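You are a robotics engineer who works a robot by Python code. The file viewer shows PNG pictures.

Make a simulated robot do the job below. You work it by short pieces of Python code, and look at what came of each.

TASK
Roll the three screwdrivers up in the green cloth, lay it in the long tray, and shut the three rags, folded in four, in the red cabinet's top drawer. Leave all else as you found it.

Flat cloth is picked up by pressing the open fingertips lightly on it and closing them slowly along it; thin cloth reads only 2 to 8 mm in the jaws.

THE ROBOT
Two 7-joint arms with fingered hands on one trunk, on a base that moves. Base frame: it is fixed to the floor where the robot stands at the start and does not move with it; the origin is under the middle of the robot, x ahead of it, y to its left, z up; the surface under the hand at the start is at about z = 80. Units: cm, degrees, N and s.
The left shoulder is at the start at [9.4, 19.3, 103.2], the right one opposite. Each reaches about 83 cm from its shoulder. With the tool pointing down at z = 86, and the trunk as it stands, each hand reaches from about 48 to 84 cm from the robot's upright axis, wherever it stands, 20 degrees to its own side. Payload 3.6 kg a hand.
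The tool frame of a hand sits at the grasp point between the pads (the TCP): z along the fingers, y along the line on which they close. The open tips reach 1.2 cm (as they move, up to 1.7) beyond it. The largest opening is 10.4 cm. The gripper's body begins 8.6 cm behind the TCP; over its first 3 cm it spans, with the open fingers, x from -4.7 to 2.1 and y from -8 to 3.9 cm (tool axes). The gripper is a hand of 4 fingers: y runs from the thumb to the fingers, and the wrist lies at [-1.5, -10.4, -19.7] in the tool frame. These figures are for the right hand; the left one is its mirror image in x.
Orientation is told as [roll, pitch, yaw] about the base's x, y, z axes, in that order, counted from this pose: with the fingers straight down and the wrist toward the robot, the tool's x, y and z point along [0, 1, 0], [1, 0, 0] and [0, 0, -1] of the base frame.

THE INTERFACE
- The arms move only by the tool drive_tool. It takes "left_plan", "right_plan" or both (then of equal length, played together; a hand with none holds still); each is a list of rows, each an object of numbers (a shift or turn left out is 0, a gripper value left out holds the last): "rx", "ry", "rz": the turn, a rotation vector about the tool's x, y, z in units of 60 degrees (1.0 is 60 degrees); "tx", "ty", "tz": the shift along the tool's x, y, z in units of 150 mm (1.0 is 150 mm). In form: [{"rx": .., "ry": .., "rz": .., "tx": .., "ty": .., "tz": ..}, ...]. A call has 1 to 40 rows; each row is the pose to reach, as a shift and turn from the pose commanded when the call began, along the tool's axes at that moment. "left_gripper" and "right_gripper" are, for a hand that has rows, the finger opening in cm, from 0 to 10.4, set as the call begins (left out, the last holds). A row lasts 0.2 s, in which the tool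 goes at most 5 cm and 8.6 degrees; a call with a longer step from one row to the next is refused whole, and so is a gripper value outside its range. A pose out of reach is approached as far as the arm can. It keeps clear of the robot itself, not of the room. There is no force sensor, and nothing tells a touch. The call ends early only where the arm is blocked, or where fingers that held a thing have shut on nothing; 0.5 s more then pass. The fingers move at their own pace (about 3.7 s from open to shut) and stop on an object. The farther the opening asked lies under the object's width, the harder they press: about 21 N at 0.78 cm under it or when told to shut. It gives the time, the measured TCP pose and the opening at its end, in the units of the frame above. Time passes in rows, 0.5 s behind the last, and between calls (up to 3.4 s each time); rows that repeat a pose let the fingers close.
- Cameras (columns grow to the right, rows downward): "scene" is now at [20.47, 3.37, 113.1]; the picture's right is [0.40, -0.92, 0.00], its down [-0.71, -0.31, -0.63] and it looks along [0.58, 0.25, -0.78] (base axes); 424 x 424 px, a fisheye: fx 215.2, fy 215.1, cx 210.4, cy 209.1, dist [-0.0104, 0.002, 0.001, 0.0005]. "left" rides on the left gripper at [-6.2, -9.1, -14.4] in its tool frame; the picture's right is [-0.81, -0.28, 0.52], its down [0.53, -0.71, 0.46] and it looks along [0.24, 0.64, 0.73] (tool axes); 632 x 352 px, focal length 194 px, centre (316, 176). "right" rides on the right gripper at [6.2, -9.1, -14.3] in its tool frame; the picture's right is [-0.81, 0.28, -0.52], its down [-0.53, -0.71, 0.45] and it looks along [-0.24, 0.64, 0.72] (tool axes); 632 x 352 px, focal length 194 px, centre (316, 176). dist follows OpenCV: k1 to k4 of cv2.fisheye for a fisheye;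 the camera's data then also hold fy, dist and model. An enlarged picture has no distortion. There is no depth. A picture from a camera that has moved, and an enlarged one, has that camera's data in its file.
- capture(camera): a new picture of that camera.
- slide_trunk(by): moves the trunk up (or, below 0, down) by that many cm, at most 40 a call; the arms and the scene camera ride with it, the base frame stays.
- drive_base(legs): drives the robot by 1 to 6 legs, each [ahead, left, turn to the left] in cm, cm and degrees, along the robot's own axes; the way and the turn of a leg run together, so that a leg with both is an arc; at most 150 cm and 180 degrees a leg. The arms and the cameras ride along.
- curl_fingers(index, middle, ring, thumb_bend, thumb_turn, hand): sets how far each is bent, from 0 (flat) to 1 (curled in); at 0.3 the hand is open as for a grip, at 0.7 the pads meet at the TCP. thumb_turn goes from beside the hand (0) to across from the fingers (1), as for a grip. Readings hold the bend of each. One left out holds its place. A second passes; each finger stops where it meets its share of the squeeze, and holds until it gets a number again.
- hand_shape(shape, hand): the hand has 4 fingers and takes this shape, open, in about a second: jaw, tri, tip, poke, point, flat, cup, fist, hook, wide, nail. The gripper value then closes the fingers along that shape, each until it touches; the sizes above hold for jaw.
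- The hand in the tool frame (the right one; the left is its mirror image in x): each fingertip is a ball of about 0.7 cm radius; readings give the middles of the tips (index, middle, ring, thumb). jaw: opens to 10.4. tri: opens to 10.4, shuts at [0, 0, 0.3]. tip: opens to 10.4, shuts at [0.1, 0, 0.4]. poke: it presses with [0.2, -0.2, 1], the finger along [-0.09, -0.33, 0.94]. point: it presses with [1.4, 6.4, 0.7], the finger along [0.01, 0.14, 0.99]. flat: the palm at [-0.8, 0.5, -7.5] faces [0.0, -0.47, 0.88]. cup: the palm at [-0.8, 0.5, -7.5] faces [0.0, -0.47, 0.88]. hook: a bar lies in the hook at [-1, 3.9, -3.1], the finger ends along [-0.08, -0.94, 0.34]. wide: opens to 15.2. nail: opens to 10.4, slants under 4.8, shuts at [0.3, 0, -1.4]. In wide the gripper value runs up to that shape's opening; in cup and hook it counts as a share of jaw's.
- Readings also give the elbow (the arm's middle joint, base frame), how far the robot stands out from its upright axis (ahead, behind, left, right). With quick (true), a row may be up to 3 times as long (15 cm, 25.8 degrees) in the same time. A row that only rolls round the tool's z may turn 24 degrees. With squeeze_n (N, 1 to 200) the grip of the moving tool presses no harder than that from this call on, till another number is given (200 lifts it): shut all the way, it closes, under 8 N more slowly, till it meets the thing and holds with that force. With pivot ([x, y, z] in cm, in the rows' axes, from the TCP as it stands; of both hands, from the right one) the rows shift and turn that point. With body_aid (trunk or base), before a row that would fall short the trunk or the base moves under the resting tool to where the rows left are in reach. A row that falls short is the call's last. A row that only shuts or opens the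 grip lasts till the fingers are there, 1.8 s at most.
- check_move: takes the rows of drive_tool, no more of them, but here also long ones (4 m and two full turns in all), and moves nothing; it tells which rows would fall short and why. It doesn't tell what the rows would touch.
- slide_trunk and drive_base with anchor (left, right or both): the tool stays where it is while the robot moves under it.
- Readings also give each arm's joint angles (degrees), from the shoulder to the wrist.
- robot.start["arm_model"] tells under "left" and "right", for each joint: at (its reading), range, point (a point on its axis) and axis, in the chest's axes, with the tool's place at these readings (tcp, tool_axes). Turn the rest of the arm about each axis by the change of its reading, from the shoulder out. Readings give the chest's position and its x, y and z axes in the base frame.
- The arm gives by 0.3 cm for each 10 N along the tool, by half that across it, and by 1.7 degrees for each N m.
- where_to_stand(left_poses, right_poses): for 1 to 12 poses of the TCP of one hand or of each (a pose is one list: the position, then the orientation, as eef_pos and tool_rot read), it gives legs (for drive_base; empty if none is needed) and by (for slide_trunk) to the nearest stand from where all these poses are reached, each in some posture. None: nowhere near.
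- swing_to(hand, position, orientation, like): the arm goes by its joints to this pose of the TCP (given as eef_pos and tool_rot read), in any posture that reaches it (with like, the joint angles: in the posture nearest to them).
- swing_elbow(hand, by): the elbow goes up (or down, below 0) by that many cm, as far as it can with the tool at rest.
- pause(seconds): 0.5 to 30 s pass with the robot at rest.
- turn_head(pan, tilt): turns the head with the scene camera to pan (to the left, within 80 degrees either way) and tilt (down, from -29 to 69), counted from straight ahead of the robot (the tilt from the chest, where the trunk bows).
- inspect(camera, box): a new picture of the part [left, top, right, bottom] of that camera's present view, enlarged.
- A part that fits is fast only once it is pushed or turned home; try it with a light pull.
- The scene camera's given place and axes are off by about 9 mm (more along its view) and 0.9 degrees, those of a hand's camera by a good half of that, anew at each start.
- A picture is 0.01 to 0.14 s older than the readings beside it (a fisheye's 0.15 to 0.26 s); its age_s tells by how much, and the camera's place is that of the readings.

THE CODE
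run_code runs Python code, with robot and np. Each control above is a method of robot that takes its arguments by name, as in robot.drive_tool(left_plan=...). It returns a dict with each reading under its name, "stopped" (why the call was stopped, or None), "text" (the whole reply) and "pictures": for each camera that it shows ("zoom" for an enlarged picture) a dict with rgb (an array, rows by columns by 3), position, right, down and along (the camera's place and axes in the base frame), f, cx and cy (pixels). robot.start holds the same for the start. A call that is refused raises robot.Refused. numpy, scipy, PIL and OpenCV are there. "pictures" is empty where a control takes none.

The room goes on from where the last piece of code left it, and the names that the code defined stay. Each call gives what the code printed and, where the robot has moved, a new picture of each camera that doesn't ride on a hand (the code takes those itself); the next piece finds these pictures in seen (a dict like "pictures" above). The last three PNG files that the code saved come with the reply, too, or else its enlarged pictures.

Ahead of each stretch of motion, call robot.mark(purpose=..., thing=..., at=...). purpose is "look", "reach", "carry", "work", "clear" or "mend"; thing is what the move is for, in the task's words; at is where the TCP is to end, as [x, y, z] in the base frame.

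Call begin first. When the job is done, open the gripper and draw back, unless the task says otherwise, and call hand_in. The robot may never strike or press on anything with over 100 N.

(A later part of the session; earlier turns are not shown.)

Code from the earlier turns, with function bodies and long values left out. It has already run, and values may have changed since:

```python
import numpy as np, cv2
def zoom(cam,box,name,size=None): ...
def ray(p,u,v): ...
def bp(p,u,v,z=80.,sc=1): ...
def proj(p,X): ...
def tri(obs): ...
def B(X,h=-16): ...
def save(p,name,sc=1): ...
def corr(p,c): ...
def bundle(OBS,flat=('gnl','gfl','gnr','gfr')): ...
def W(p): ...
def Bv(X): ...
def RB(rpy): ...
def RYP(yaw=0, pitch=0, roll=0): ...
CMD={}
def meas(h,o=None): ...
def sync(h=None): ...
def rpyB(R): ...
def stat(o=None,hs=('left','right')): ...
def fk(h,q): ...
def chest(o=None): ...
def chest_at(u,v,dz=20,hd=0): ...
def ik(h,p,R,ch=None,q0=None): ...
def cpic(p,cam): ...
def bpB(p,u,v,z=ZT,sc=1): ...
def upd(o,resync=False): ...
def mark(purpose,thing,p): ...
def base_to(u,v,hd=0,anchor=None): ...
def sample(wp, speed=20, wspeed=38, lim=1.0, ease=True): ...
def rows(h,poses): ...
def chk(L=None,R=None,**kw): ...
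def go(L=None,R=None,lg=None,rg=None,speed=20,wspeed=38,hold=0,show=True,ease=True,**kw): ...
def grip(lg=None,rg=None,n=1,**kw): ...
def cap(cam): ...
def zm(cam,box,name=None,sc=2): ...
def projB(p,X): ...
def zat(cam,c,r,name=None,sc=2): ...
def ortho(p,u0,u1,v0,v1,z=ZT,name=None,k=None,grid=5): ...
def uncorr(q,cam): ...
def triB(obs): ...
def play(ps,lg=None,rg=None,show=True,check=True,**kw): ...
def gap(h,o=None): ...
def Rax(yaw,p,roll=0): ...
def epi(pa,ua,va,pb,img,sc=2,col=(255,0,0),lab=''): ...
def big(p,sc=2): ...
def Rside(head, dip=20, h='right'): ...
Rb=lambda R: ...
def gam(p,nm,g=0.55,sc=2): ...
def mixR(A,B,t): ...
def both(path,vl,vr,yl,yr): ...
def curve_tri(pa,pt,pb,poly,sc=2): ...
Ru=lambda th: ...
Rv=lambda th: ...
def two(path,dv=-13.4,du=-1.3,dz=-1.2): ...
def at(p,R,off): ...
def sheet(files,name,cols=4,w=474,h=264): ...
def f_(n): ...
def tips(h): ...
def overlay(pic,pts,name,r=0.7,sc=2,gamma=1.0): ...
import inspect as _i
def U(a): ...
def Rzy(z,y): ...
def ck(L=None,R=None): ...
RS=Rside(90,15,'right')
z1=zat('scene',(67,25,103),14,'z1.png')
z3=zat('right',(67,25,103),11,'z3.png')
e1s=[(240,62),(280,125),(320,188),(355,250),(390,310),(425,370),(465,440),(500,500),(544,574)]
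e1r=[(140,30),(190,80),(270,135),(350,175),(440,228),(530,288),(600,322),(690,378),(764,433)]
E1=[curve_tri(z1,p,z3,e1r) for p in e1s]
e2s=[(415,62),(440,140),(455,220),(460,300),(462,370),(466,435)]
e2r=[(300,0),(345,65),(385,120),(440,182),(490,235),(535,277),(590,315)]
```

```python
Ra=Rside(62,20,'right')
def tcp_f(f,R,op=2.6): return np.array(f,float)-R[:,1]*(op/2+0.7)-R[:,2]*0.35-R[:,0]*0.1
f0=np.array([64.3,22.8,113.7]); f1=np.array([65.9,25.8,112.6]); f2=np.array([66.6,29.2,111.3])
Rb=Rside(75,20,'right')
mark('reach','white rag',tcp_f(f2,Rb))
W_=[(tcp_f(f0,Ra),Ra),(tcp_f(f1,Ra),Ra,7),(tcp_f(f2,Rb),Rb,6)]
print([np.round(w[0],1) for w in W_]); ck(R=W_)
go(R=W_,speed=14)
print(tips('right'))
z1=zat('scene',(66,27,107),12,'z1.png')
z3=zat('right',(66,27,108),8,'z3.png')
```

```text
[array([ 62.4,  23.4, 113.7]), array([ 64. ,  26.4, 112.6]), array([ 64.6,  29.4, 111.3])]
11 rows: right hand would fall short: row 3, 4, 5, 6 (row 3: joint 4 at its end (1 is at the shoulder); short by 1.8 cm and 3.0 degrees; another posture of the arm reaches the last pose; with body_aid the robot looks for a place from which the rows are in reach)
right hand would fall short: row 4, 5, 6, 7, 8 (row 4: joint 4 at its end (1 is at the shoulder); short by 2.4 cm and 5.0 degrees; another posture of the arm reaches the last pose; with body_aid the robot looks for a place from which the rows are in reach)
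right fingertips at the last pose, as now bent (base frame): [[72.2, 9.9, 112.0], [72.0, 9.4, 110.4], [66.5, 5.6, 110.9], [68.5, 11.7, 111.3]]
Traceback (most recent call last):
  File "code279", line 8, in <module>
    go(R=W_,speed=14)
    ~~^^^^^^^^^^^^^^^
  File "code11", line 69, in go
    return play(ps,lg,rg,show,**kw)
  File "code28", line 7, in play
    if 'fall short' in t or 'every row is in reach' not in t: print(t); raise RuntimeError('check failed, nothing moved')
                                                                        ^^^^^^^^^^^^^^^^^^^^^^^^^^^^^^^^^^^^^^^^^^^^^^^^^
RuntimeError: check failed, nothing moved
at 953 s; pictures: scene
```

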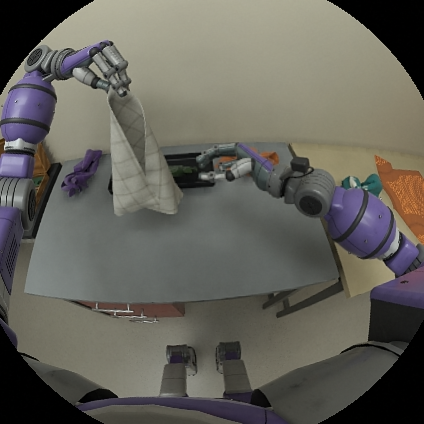

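```python
Ra=Rside(77,20,'right'); Rb=Rside(82,20,'right')
f0=np.array([64.6,22.8,113.9]); f1=np.array([66.2,25.6,113.2]); f2=np.array([66.8,29.3,111.5])
W_=[(tcp_f(f0,Ra),Ra),(tcp_f(f1,Ra),Ra,7),(tcp_f(f2,Rb),Rb,6)]
go(R=W_,speed=14)
print(tips('right'))
z1=zat('scene',(66,27,107),12,'z1.png')
z3=zat('right',(66,27,108),8,'z3.png')
```

```text
right hand would fall short: row 5 (row 5: joint 4 at its end (1 is at the shoulder); short by 0.9 cm and 1.0 degrees; another posture of the arm reaches the last pose; with body_aid the robot looks for a place from which the rows are in reach)
right fingertips at the last pose, as now bent (base frame): [[72.4, 10.0, 112.2], [72.3, 9.4, 110.6], [67.2, 5.0, 111.1], [68.5, 11.3, 111.5]]
Traceback (most recent call last):
  File "code280", line 4, in <module>
    go(R=W_,speed=14)
    ~~^^^^^^^^^^^^^^^
  File "code11", line 69, in go
    return play(ps,lg,rg,show,**kw)
  File "code28", line 7, in play
    if 'fall short' in t or 'every row is in reach' not in t: print(t); raise RuntimeError('check failed, nothing moved')
                                                                        ^^^^^^^^^^^^^^^^^^^^^^^^^^^^^^^^^^^^^^^^^^^^^^^^^
RuntimeError: check failed, nothing moved
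at 953 s; pictures: scene
```

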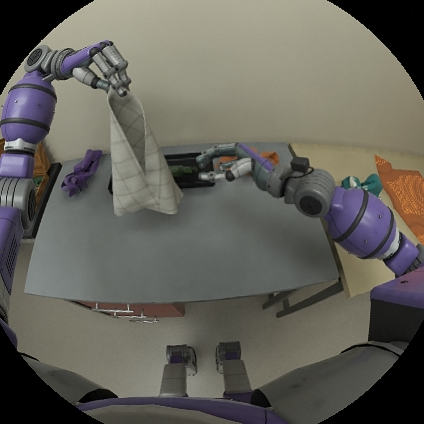

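```python
du=np.array([3,0,0]); RLh=RYP(-108,-42); PLh=np.array([72,27,121.5])
Ra=Rside(74,20,'right'); Rb=Rside(80,20,'right')
W_=[(tcp_f(f0+du+[0,-1,0],Ra),Ra),(tcp_f(f1+du,Ra),Ra,5),(tcp_f(f2+du,Rb),Rb,6)]
go(L=[(PLh,RLh)]*3,R=W_,speed=12)
print(tips('right'))
z1=zat('scene',(69,27,107),12,'z1.png')
z3=zat('right',(69,27,108),8,'z3.png')
```

```text
left uvz [ 72.02  26.98 121.5 ] rpy [  -0.2  -42.  -108.1] open 0.0 q [91.3, 23.2, -22.1, 60.0, 121.5, -105.1, -58.4] elb [ 55.  48. 116.] err [ 0.02 -0.02  0.  ]
right uvz [ 67.78  29.32 111.58] rpy [70.1  0.1 -9.9] open 2.58 q [57.2, 17.2, -45.9, 127.1, 16.0, -63.8, 104.2] elb [ 45.  -9. 100.] err [0.02 0.03 0.05]
base [20.92 17.98] -0.5 t 955.9 stopped None
[[ 69.86  29.6  112.21]
 [ 69.98  28.98 110.55]
 [ 66.05  23.48 111.06]
 [ 65.77  29.97 111.5 ]]
at 957 s; pictures: scene, z1.png, z3.png
```

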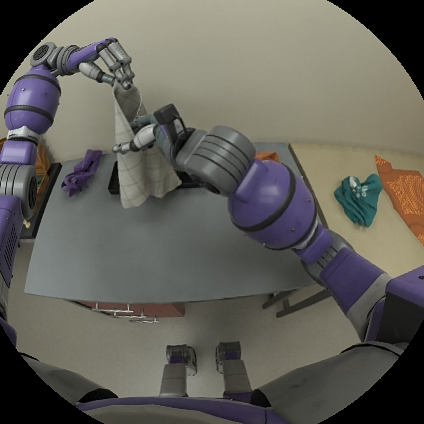

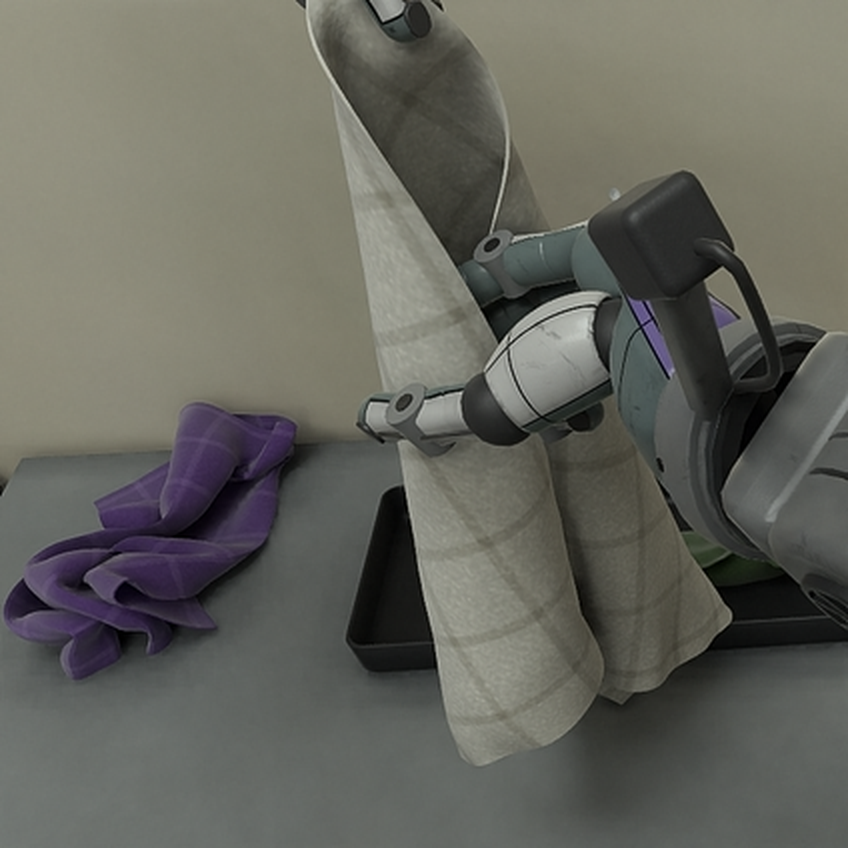

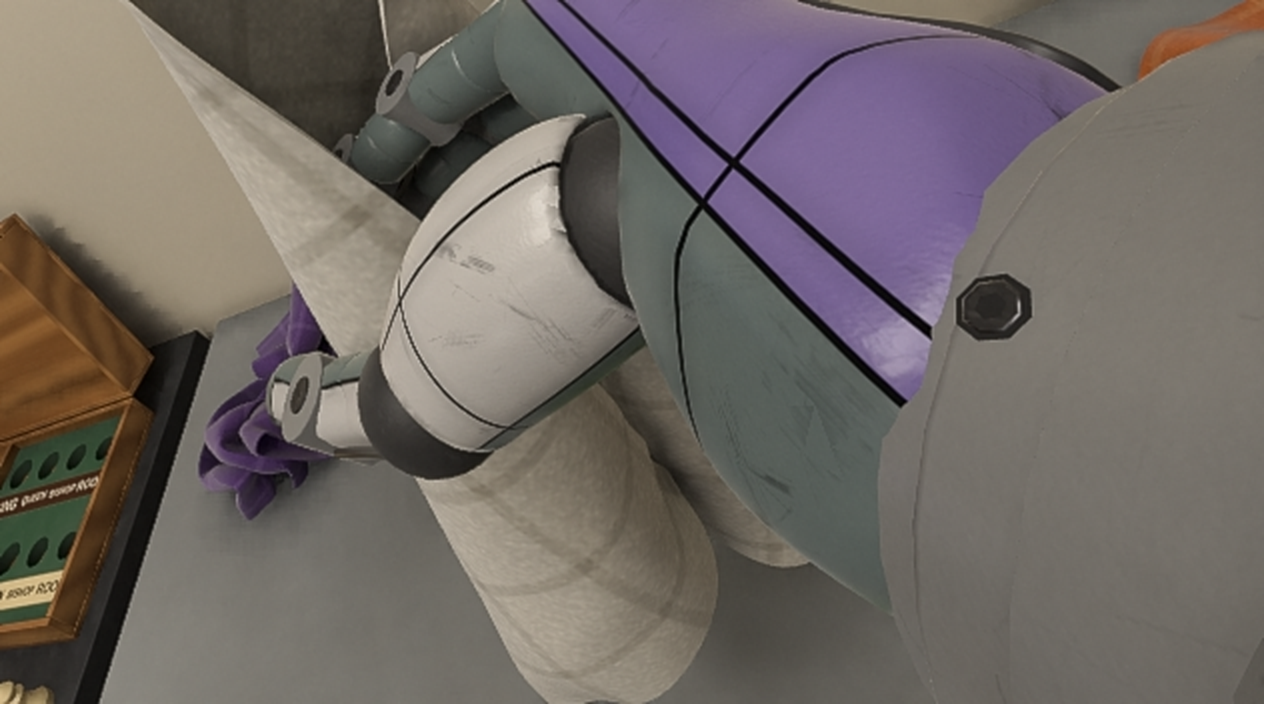

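```python
Rc=Rside(85,15,'right')
mark('work','white rag',tcp_f((67.5,28.2,103),Rc))
go(R=[(tcp_f((68.6,29.2,108),Rb),Rb),(tcp_f((67.3,28.4,102.5),Rc),Rc)],speed=7)
print(tips('right'))
z1=zat('scene',(67,27,100),10,'z1.png')
z3=zat('right',(66,27,101),7,'z3.png')
```

```text
right uvz [ 65.23  28.12 102.5 ] rpy [75.1 -0.1 -4.9] open 2.58 q [43.0, 25.9, -48.5, 122.9, 13.5, -37.9, 101.8] elb [ 38. -13.  97.] err [-0.05 -0.09  0.01]
base [20.92 17.98] -0.5 t 959.2 stopped None
[[ 67.27  28.52 103.19]
 [ 67.45  28.06 101.49]
 [ 64.02  22.22 101.45]
 [ 63.16  28.6  102.44]]
at 960 s; pictures: scene, z1.png, z3.png
```

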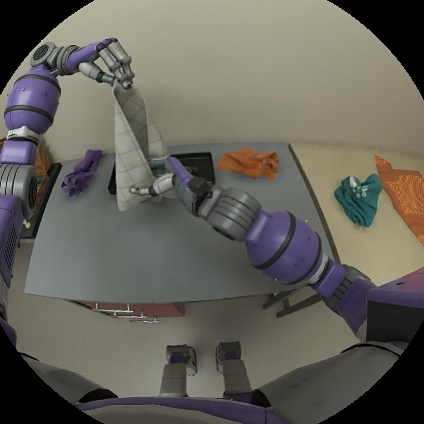

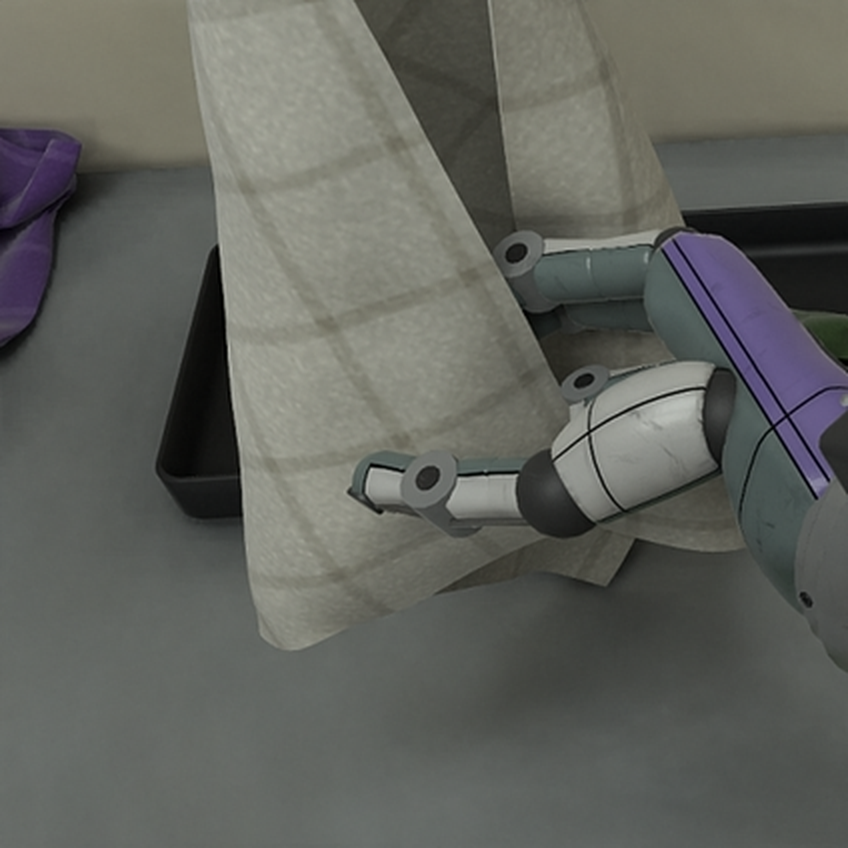

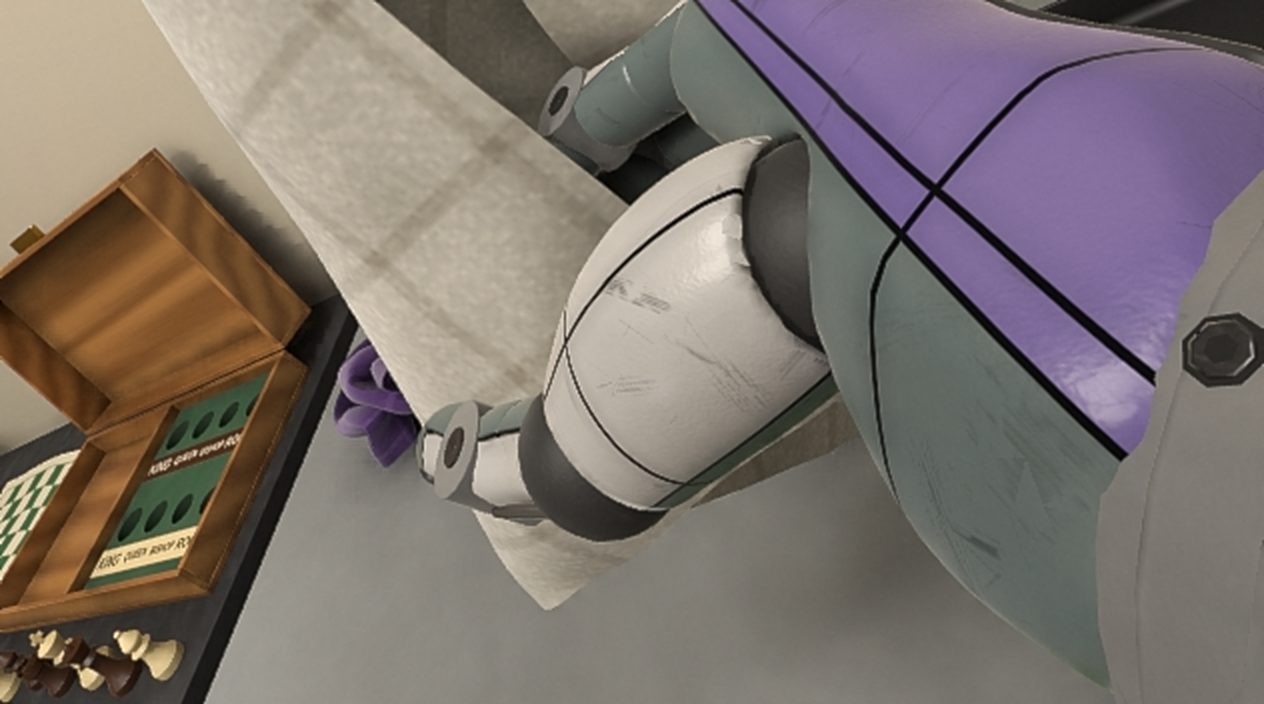

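```python
go(R=[(tcp_f((66.2,26.2,97.3),Rc),Rc)],speed=6)
print(tips('right'))
z1=zat('scene',(65,25,96),7,'z1.png')
z3=zat('right',(65,25,96),6,'z3.png')
```

```text
right uvz [64.19 25.92 97.31] rpy [75.  -0.2 -5. ] open 2.58 q [36.5, 30.1, -48.7, 119.4, 11.0, -27.3, 101.3] elb [ 35. -16.  97.] err [ 0.02 -0.09  0.02]
base [20.92 17.98] -0.5 t 961.1 stopped None
[[66.23 26.32 98.  ]
 [66.42 25.85 96.3 ]
 [62.98 20.02 96.27]
 [62.13 26.4  97.24]]
at 962 s; pictures: scene, z1.png, z3.png
```

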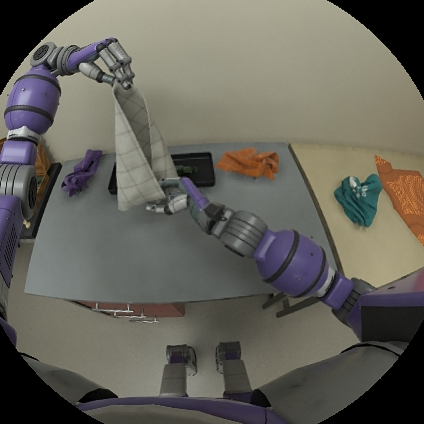

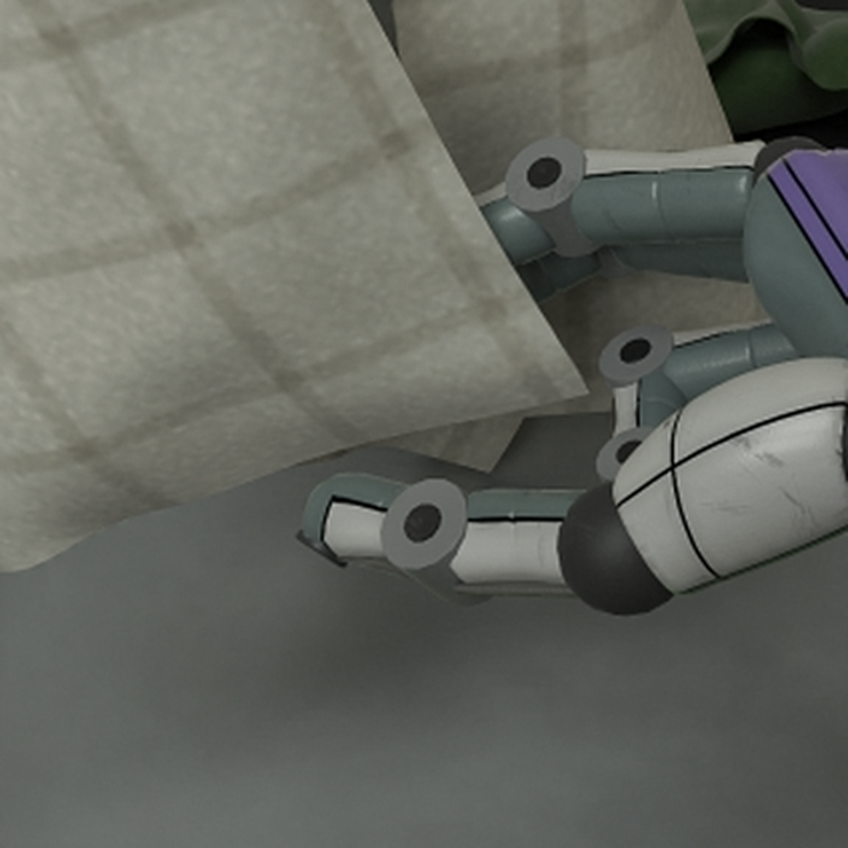

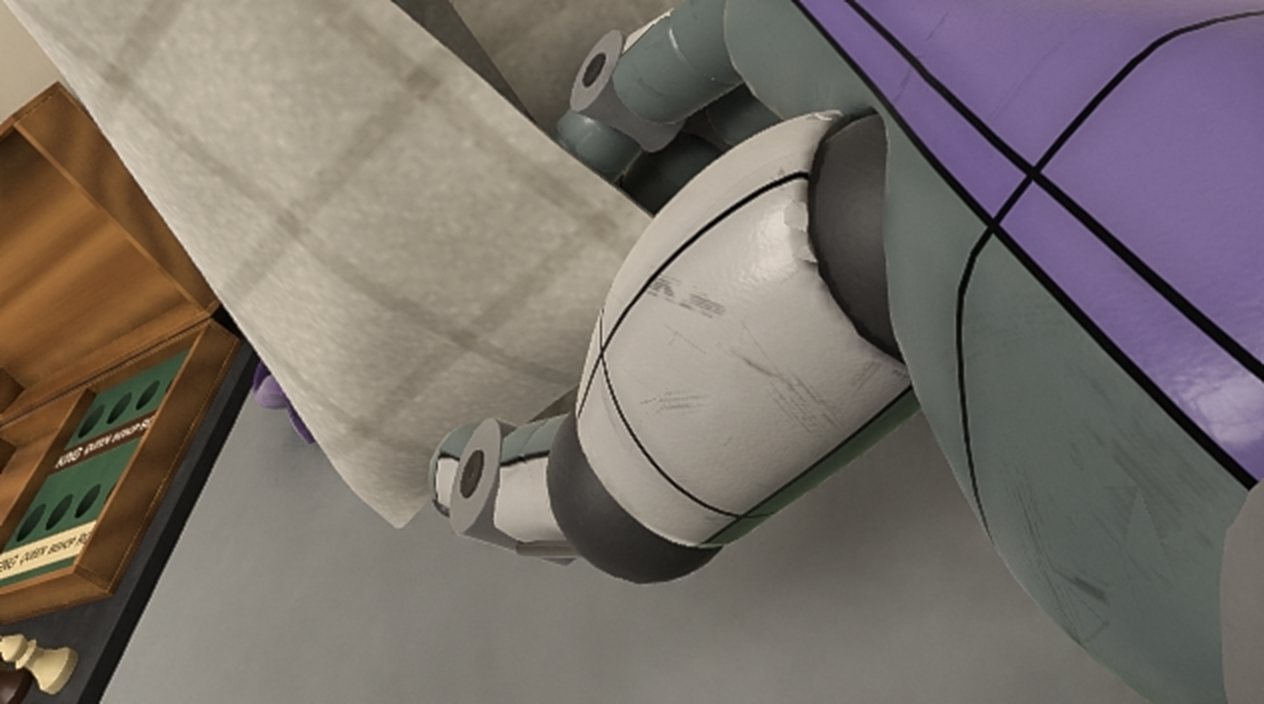

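```python
def ray(pic,px,py,sc=2):
    a=np.array(bpB(pic,px,py,80.,sc)); o=Bv(pic['position']); return np.array(o),U(a-np.array(o))
def onplane(pic,px,py,p0,nrm,sc=2):
    o,d=ray(pic,px,py,sc); nrm=np.array(nrm,float); return o+d*((np.array(p0)-o)@nrm)/(d@nrm)
for pt in [(588,393),(480,210),(380,440)]: print(np.round(onplane(z1,*pt,(65.3,25,96),(1,0,0)),2))
print(curve_tri(z1,(500,245),z3,[(400,0),(560,143),(650,215)]))
```

```text
Traceback (most recent call last):
  File "code284", line 2, in ray
    a=np.array(bpB(pic,px,py,80.,sc)); o=Bv(pic['position']); return np.array(o),U(a-np.array(o))
               ~~~^^^^^^^^^^^^^^^^^^
  File "code9", line 46, in bpB
    def bpB(p,u,v,z=ZT,sc=1): return Bv(bp(p,u,v,z,sc))
                                        ~~^^^^^^^^^^^^
  File "code3", line 16, in bp
    w=ray(p,u,v); t=(z-p['position'][2])/w[2]; return p['position']+t*w
  File "code284", line 2, in ray
    a=np.array(bpB(pic,px,py,80.,sc)); o=Bv(pic['position']); return np.array(o),U(a-np.array(o))
               ~~~^^^^^^^^^^^^^^^^^^
RecursionError: maximum recursion depth exceeded
at 962 s; pictures: none, as the robot has not moved
```

```python
import cv2, types
def ray(p,u,v):
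    if p.get('dist') is not None and p.get('model'):
        K=np.array([[p['f'],0,p['cx']],[0,p.get('fy',p['f']),p['cy']],[0,0,1.]])
        x=(u-p['cx'])/p['f']; y=(v-p['cy'])/p.get('fy',p['f']); rd=np.hypot(x,y); th=rd; k=p['dist']
        for _ in range(10): th=rd/(1+k[0]*th**2+k[1]*th**4+k[2]*th**6+k[3]*th**8)
        s=np.sin(th)/max(rd,1e-9); c=np.array([x*s,y*s,np.cos(th)])
    else:
        c=np.array([(u-p['cx'])/p['f'],(v-p['cy'])/p['f'],1.])
    w=c[0]*np.array(p['right'])+c[1]*np.array(p['down'])+c[2]*np.array(p['along']); return w/np.linalg.norm(w)
def rayB(pic,px,py,sc=2):
    a=np.array(bpB(pic,px,py,60.,sc)); o=np.array(Bv(pic['position'])); return o,U(a-o)
def onplane(pic,px,py,p0,nrm,sc=2):
    o,d=rayB(pic,px,py,sc); nrm=np.array(nrm,float); return o+d*((np.array(p0)-o)@nrm)/(d@nrm)
used=set()
for k,f in list(globals().items()):
    if isinstance(f,types.FunctionType) and f.__code__.co_filename.startswith('code'):
        def names(c):
            s=set(c.co_names)
            for x in c.co_consts:
                if isinstance(x,types.CodeType): s|=names(x)
            return s
        used|={n_ for n_ in names(f.__code__) if n_ in globals()}
print(sorted(used))
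print({k:(v if k!='rgb' else 0) for k,v in cap('scene').items()})
q=np.array([70,20,80.1]); ps=cap('scene'); a=projB(ps,q); print(a,bpB(ps,*np.ravel(a)[:2],80.1,1))
for pt in [(588,393),(480,210),(380,440)]: print(np.round(onplane(z1,*pt,(65.3,25,96),(1,0,0)),2))
print(curve_tri(z1,(500,245),z3,[(400,0),(560,143),(650,215)]))
```

```text
['AM', 'Bv', 'CAL', 'CMD', 'H', 'I', 'Image', 'ImageDraw', 'PchipInterpolator', 'R00', 'RB', 'RH', 'RYP', 'Rc', 'Rot', 'Rv', 'ST', 'Slerp', 'T', 'U', 'W', '_play', 'bp', 'bpB', 'cap', 'chest', 'chk', 'corr', 'cpic', 'cv2', 'fk', 'fs', 'least_squares', 'mark', 'meas', 'np', 'os', 'path', 'play', 'proj', 'projB', 'ray', 'rayB', 'robot', 'rows', 'rpyB', 'sample', 'save', 'stat', 'sync', 'tri', 'triB', 'upd', 'zm']
{'position': array([ 37.71,   5.4 , 134.98]), 'right': array([-0.35, -0.94,  0.01]), 'down': array([-0.77,  0.29, -0.57]), 'along': array([ 0.53, -0.21, -0.82]), 'f': 215.2, 'cx': 210.4, 'cy': 209.1, 'fy': 215.1, 'dist': array([-0.01,  0.  ,  0.  ,  0.  ]), 'model': 'fisheye', 'age_s': 0.196, 'rgb': 0}
[[184.2  216.82]] [70.  20.  80.1]
[65.3  22.78 96.13]
[ 65.3   23.77 101.28]
[65.3  26.82 95.08]
(array([66.7 , 23.98, 98.78]), 0.0)
at 962 s; pictures: none, as the robot has not moved
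```

```python
import dis
def gl(c):
    s={i.argval for i in dis.get_instructions(c) if i.opname=='LOAD_GLOBAL'}
    for x in c.co_consts:
        if isinstance(x,types.CodeType): s|=gl(x)
    return s
for k,f in list(globals().items()):
    if isinstance(f,types.FunctionType) and f.__code__.co_filename.startswith('code'):
        g=gl(f.__code__)&{'T','Rc','U','ray','I','fs','chest','tri','path','rows'}
        if g: print(k,g)
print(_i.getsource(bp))
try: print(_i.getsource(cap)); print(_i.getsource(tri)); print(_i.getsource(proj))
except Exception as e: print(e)
```

```text
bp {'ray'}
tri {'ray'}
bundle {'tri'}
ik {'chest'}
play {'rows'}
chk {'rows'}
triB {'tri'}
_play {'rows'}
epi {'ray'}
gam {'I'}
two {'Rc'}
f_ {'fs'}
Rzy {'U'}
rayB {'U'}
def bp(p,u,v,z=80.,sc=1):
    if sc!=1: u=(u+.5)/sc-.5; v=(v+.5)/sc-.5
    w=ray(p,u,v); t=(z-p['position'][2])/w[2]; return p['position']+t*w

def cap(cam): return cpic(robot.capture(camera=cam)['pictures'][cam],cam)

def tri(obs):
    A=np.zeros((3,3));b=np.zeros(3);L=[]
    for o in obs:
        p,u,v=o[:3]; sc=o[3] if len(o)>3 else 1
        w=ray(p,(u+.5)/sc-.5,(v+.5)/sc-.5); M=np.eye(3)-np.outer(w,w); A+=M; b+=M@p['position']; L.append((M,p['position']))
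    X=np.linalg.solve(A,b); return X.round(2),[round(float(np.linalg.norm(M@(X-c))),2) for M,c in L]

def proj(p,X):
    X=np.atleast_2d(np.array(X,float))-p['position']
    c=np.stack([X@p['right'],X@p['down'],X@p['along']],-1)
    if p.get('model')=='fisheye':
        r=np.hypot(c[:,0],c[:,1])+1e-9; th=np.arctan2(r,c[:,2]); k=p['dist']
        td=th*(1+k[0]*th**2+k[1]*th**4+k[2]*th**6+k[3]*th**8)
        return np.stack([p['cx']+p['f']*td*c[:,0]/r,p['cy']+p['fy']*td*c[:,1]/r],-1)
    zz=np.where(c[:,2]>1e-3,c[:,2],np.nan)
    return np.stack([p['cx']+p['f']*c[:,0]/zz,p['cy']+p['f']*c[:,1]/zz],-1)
at 962 s; pictures: none, as the robot has not moved
```

```python
p=tcp_f((66.2,25.7,96.7),Rc)+np.array([0.8,0,0])
go(R=[(p,Rc)],rg=0,squeeze_n=20,speed=2,hold=4)
print(gap('right'),gap('left'))
z1=zat('scene',(65,25,96),7,'z1.png')
```

```text
right uvz [64.97 25.46 96.7 ] rpy [75.  -0.1 -5. ] open 0.0 q [37.4, 30.8, -49.0, 117.4, 12.2, -25.3, 101.0] elb [ 35. -16.  97.] err [-0.01 -0.05  0.01]
base [20.92 17.98] -0.5 t 963.9 stopped None
[0.62 0.92] [ 0.6  -0.03]
at 964 s; pictures: scene, z1.png
```

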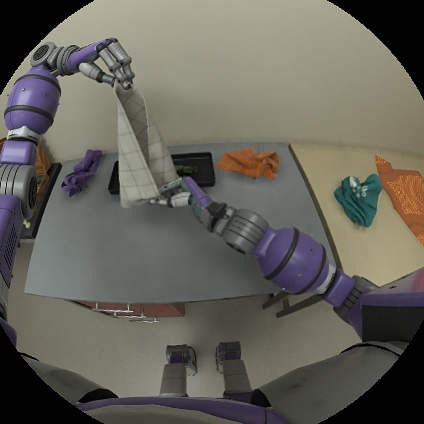

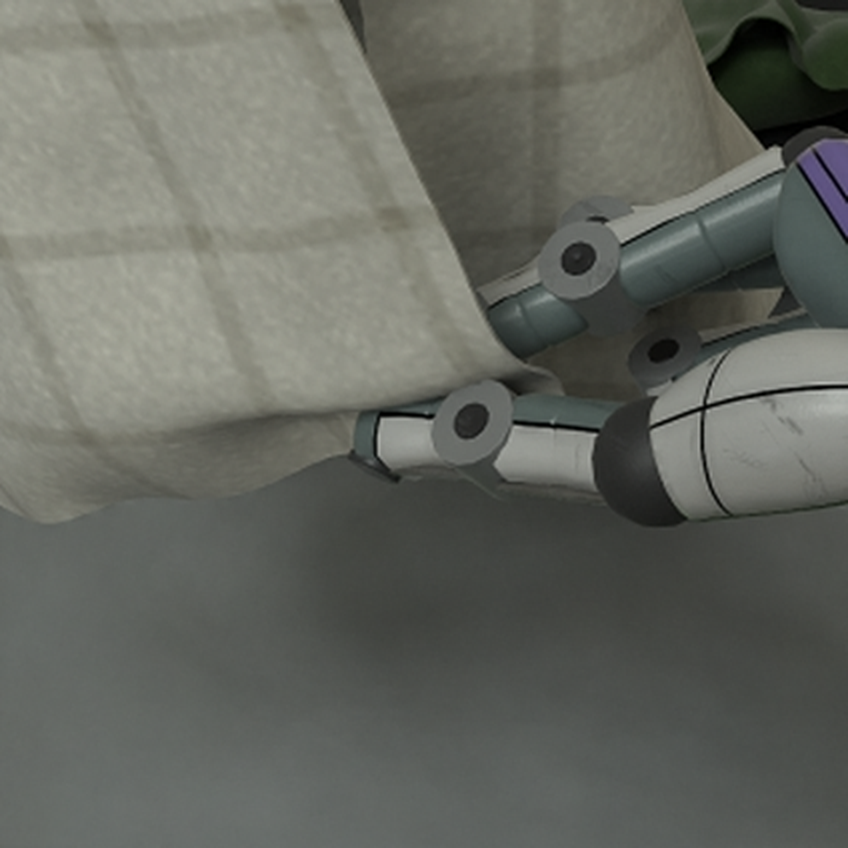

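```python
print(np.round(Ru(-25)@RYP(0),2))
Rl=Rv(-30)@Ru(-25)@RYP(-8); Rr=Rv(-30)@Ru(12)@RYP(8)
L0=RLh; R0=Rc
mark('work','white rag',(68,38.5,113))
Lw=[((71,31,121),mixR(L0,Rl,0.33)),((69.5,36,118),mixR(L0,Rl,0.7)),((68,38.4,113),Rl)]
Rw_=[((65.5,18,101),mixR(R0,Rr,0.3)),((67,14,108),mixR(R0,Rr,0.68)),((68,13.6,113),Rr)]
print([round(np.linalg.norm(np.array(a[0])-b[0]),1) for a,b in zip(Lw,Rw_)])
go(L=Lw,R=Rw_,speed=14,hold=3)
print(gap('left'),gap('right'))
z1=zat('scene',(68,26,100),24,'z1.png')
pl=cap('left'); save(pl,'l.png',2)
```

```text
[[ 0.    1.    0.  ]
 [ 0.91  0.   -0.42]
 [-0.42  0.   -0.91]]
[np.float64(24.5), np.float64(24.3), np.float64(24.8)]
left uvz [ 68.01  38.4  113.04] rpy [-20.2 -33.1  -9.1] open 0.0 q [25.5, 61.8, 9.5, 136.6, 57.4, -49.0, 36.9] elb [ 30.  65. 109.] err [0.01 0.   0.04]
right uvz [ 67.93  13.61 113.03] rpy [  7.6 -31.4   8.9] open 0.0 q [82.8, 39.2, -57.4, 142.2, 19.2, -90.6, 69.9] elb [ 49. -20. 112.] err [-0.07  0.01  0.03]
base [20.92 17.98] -0.5 t 968.0 stopped None
[ 0.75 -0.08] [0.58 1.11]
at 969 s; pictures: scene, z1.png, l.png
```

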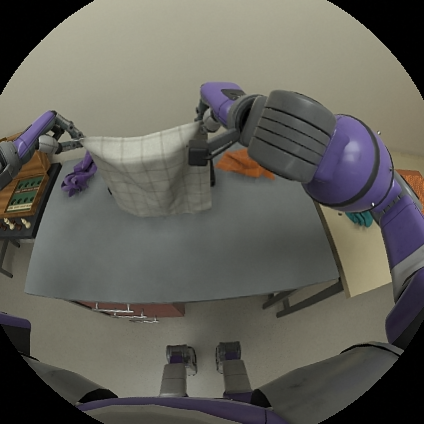

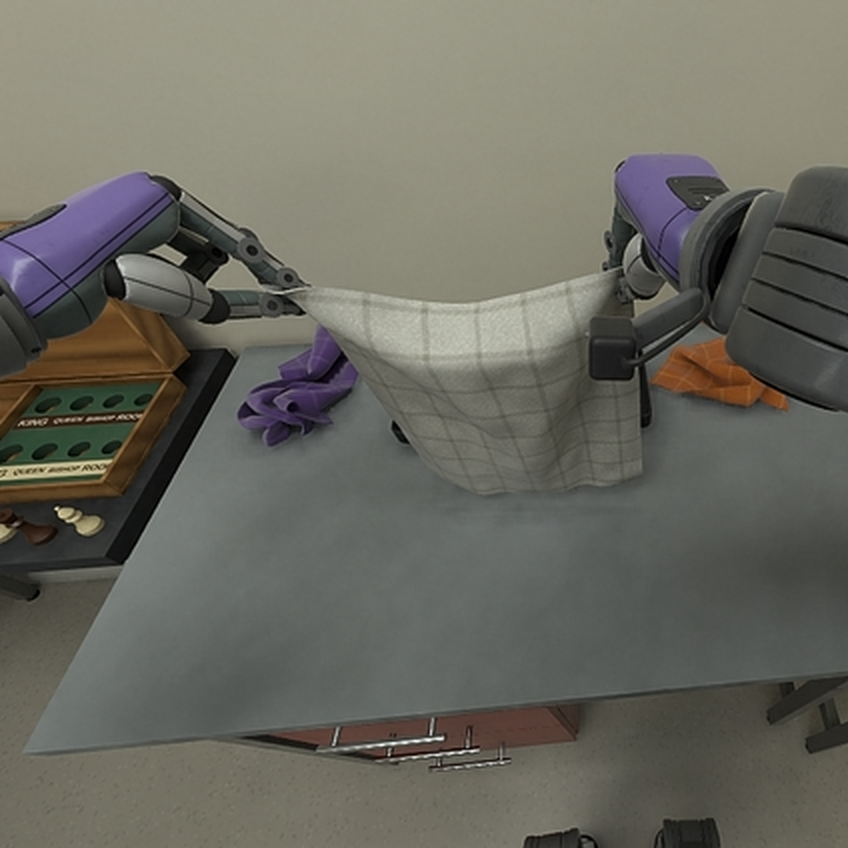

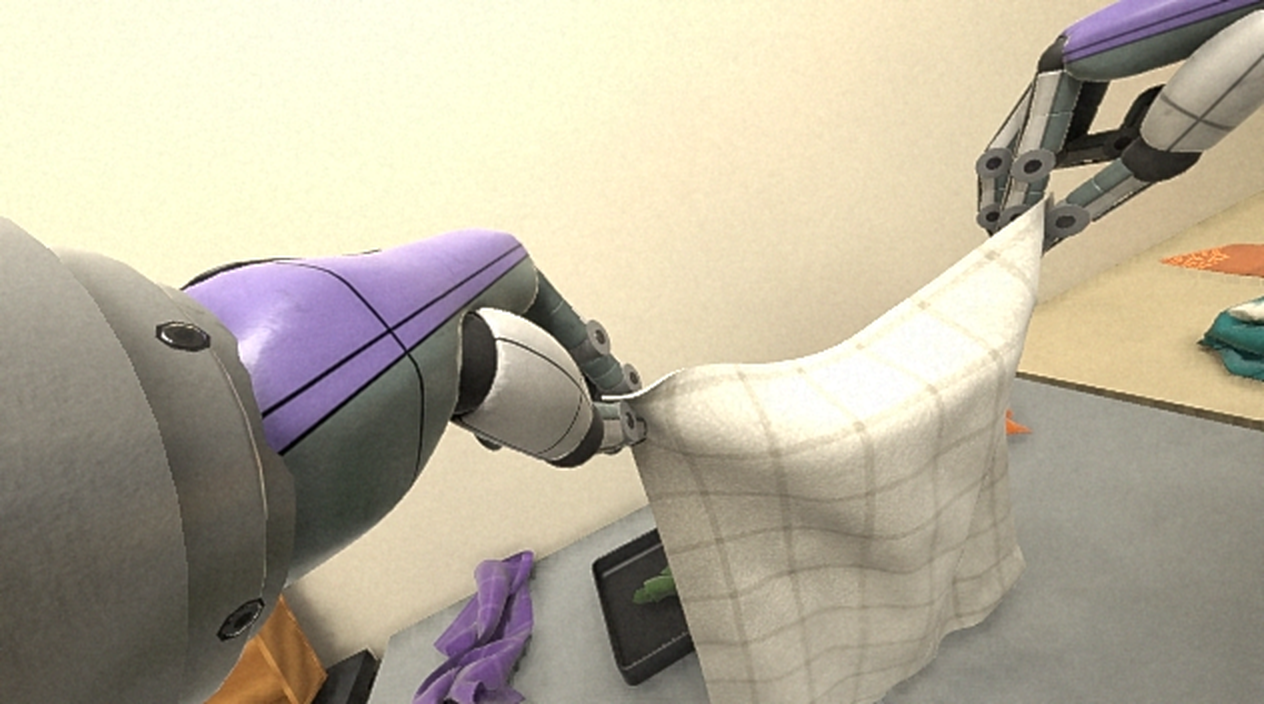

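```python
polyl=[(600,396),(640,395),(685,370),(745,365),(800,358),(860,335),(920,298),(985,245),(1045,200)]
P=[curve_tri(z1,p,pl,polyl)[0] for p in [(305,287),(335,289),(365,293),(425,302),(470,304),(520,293),(570,280),(600,272)]]
print(np.round(P,1))
pr=cap('right'); save(pr,'r.png',2)
print(triB([(z1,641,475,2),(pl,1026,568,2)]))
zb=zat('scene',(68,26,86),14,'z1.png')
```

```text
[[ 68.   37.2 113.6]
 [ 66.9  34.5 114.1]
 [ 67.3  32.8 113.4]
 [ 60.6  26.1 117.1]
 [ 67.4  25.7 112.1]
 [ 72.8  22.8 109.2]
 [ 66.7  17.8 114.2]
 [ 66.5  15.6 114.9]]
(array([68.99, 12.04, 85.58]), [0.12, 0.12])
at 969 s; pictures: r.png, z1.png
```

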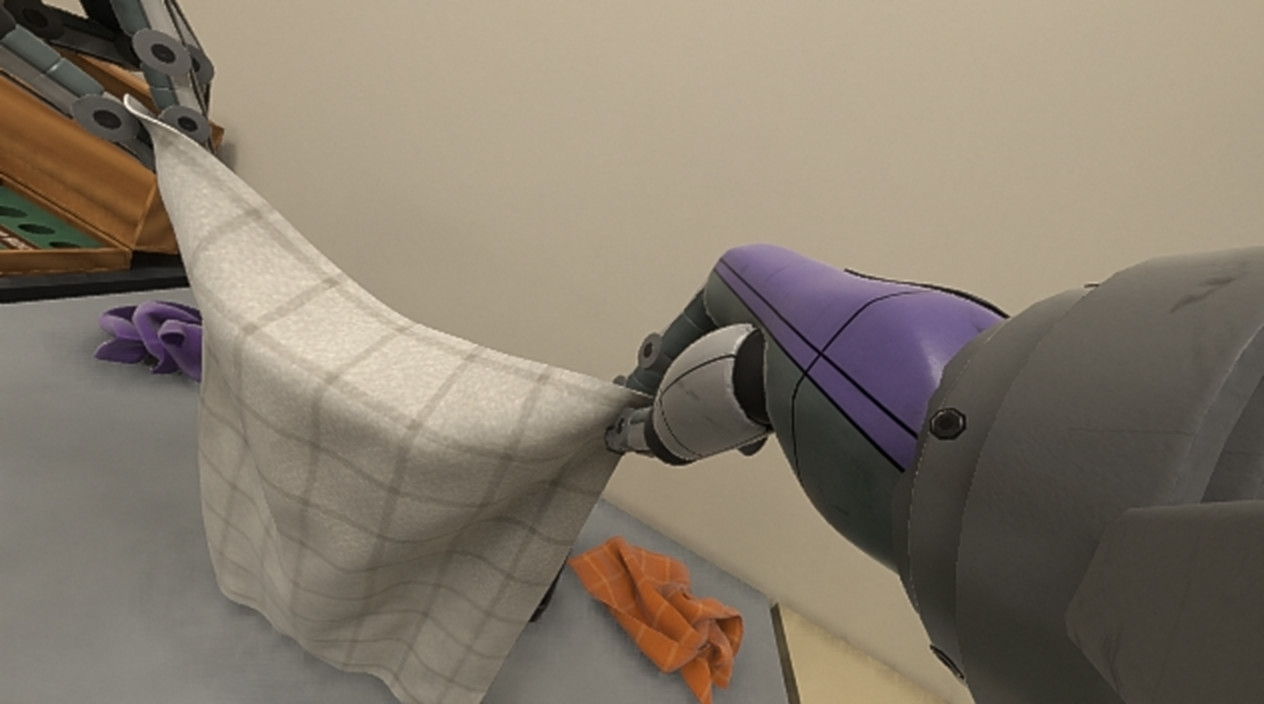

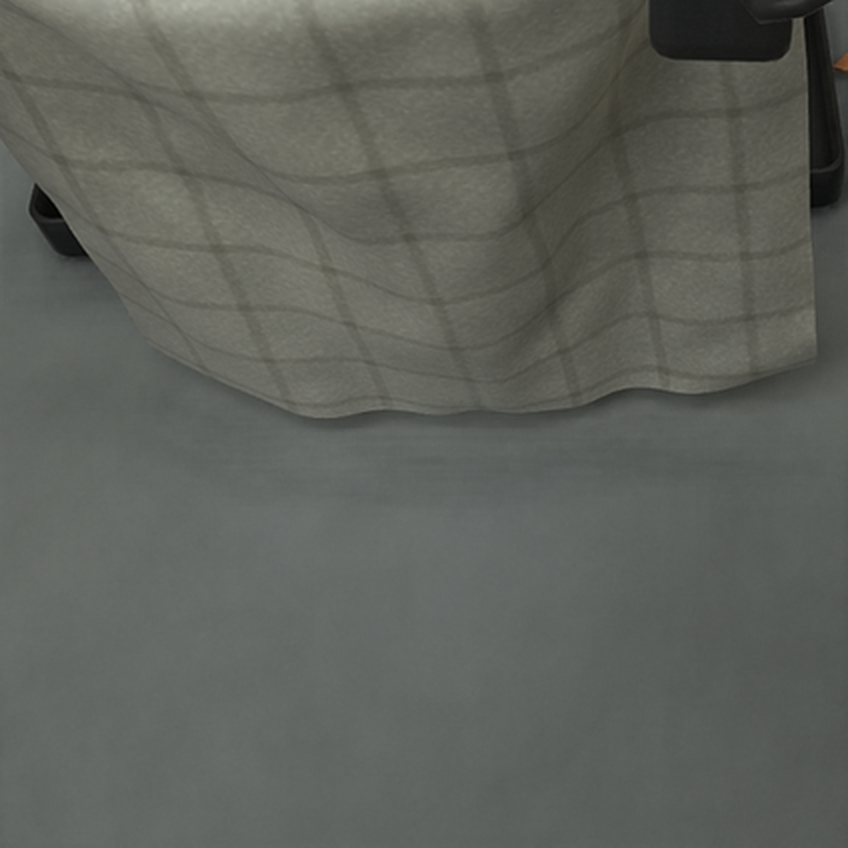

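```python
mark('work','white rag',(76,38.7,96))
base_to(12,20)
stat()
cl=np.array(Bv(CMD['left'][0])) if False else None
def two2(us,zs,vl,vr,Rl_,Rr_,sp=None):
    L=[];R=[]
    for i,(u_,z_) in enumerate(zip(us,zs)):
        a=Rl_[i] if isinstance(Rl_,list) else Rl_; b=Rr_[i] if isinstance(Rr_,list) else Rr_
        L.append(((u_,vl,z_),a)); R.append(((u_,vr,z_),b))
    return L,R
L_,R_=two2([59.5,62.5,67,72.5,76],[110.5,107.6,104.5,99.5,96],38.8,13.3,Rl,Rr)
ck(L=L_,R=R_)
```

```text
left uvz [ 59.03  40.66 113.01] rpy [-20.7 -33.3  -7.9] open 0.0 q [25.2, 61.3, 9.6, 136.9, 56.6, -49.1, 37.5] elb [ 21.  66. 109.] err [0. 0. 0.]
right uvz [ 59.17  15.84 113.02] rpy [  7.6 -31.4   9.2] open 0.0 q [82.8, 39.3, -57.3, 142.2, 19.3, -90.4, 69.8] elb [ 41. -18. 112.] err [0. 0. 0.]
base [12.2  19.58] 0.2 t 970.9 stopped None
8 rows: every row is in reach
at 971 s; pictures: scene
```

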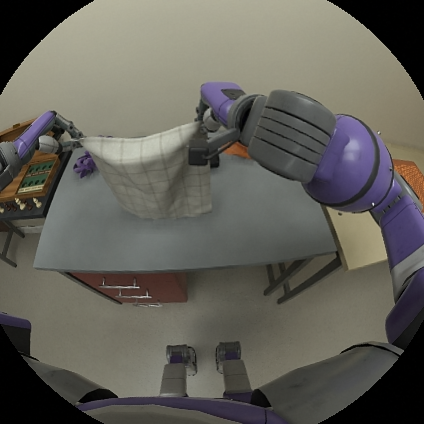

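```python
L_,R_=two2([59.5,63,68.5],[109.8,107.4,104.3],39.8,14.3,Rl,Rr)
go(L=L_,R=R_,speed=9)
zb=zat('scene',(62,27,88),20,'z1.png')
pl=cap('left'); save(pl,'l.png',2)
```

```text
left uvz [ 68.42  39.73 104.3 ] rpy [-20.6 -33.3  -8.5] open 0.0 q [40.1, 49.5, -13.7, 114.9, 51.0, -39.5, 23.7] elb [ 26.  62. 104.] err [-0.08 -0.07  0.  ]
right uvz [ 68.5   14.3  104.28] rpy [  7.6 -31.4   9.3] open 0.0 q [74.8, 41.3, -61.6, 121.3, 10.1, -64.6, 67.4] elb [ 38. -18. 109.] err [ 0.   -0.   -0.02]
base [12.16 19.58] 0.2 t 977.0 stopped None
at 978 s; pictures: scene, z1.png, l.png
```

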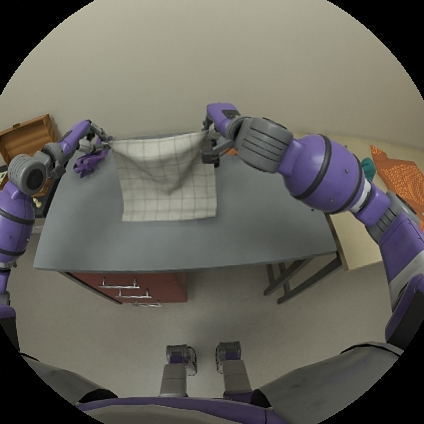

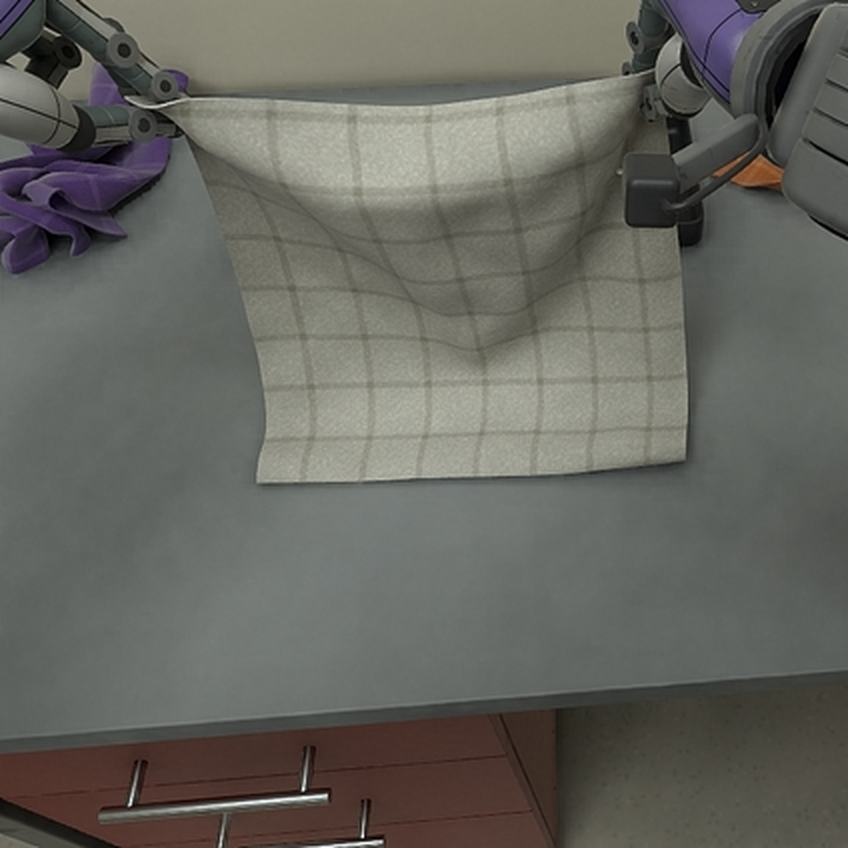

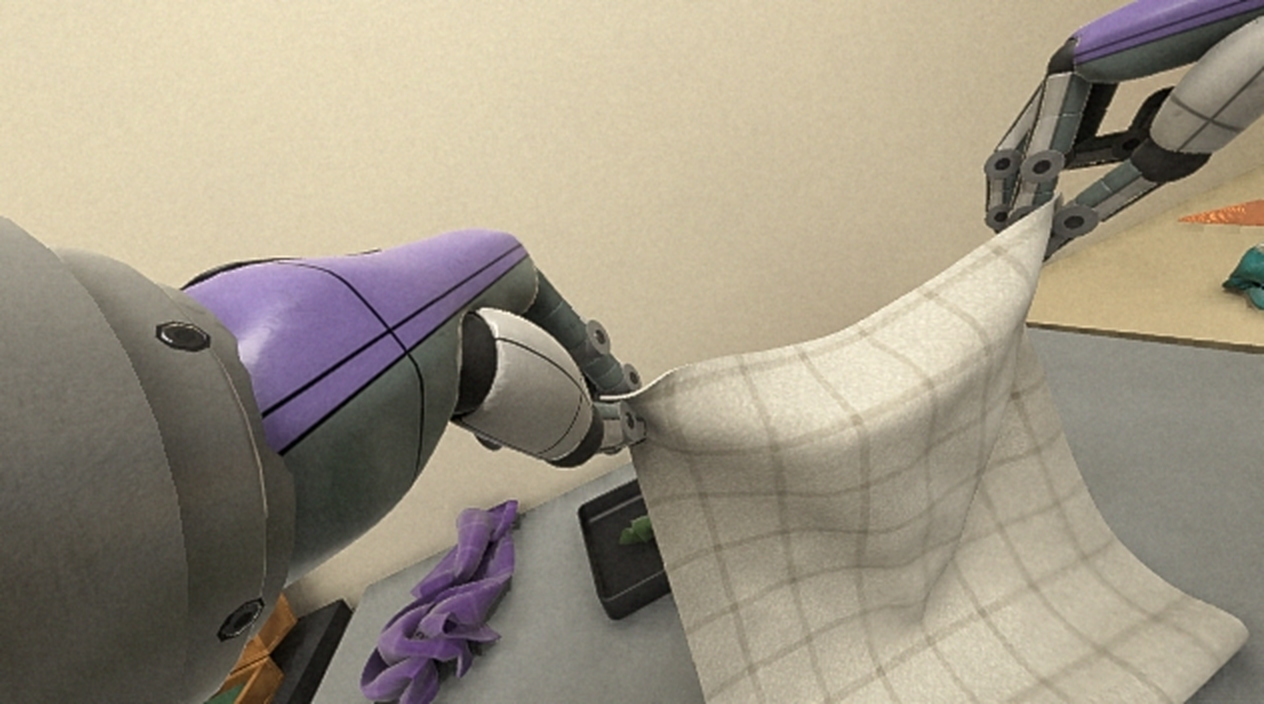

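```python
print([np.round(bpB(zb,*p,80.3,2),1) for p in [(257,484),(480,478),(686,461)]])
L_,R_=two2([73,76.5],[99.8,95.5],40.1,14.1,Rl,Rr)
go(L=L_,R=R_,speed=9)
zb=zat('scene',(66,27,84),20,'z1.png')
pl=cap('left'); save(pl,'l.png',2)
print(gap('left'),gap('right'))
```

```text
[array([60.4, 42. , 80.3]), array([59.9, 26.9, 80.3]), array([60.3, 12.7, 80.3])]
left uvz [76.4  40.09 95.56] rpy [-20.6 -33.3  -8.4] open 0.0 q [50.7, 40.8, -27.5, 87.3, 63.2, -25.6, 1.6] elb [ 31.  58. 103.] err [-0.1  -0.01  0.06]
right uvz [76.45 14.15 95.51] rpy [  7.6 -31.4   9.3] open 0.0 q [71.2, 33.3, -63.7, 95.5, 3.0, -44.5, 67.2] elb [ 39. -15. 106.] err [-0.05  0.05  0.01]
base [12.16 19.59] 0.2 t 979.9 stopped None
[ 0.75 -0.08] [0.58 1.11]
at 980 s; pictures: scene, z1.png, l.png
```

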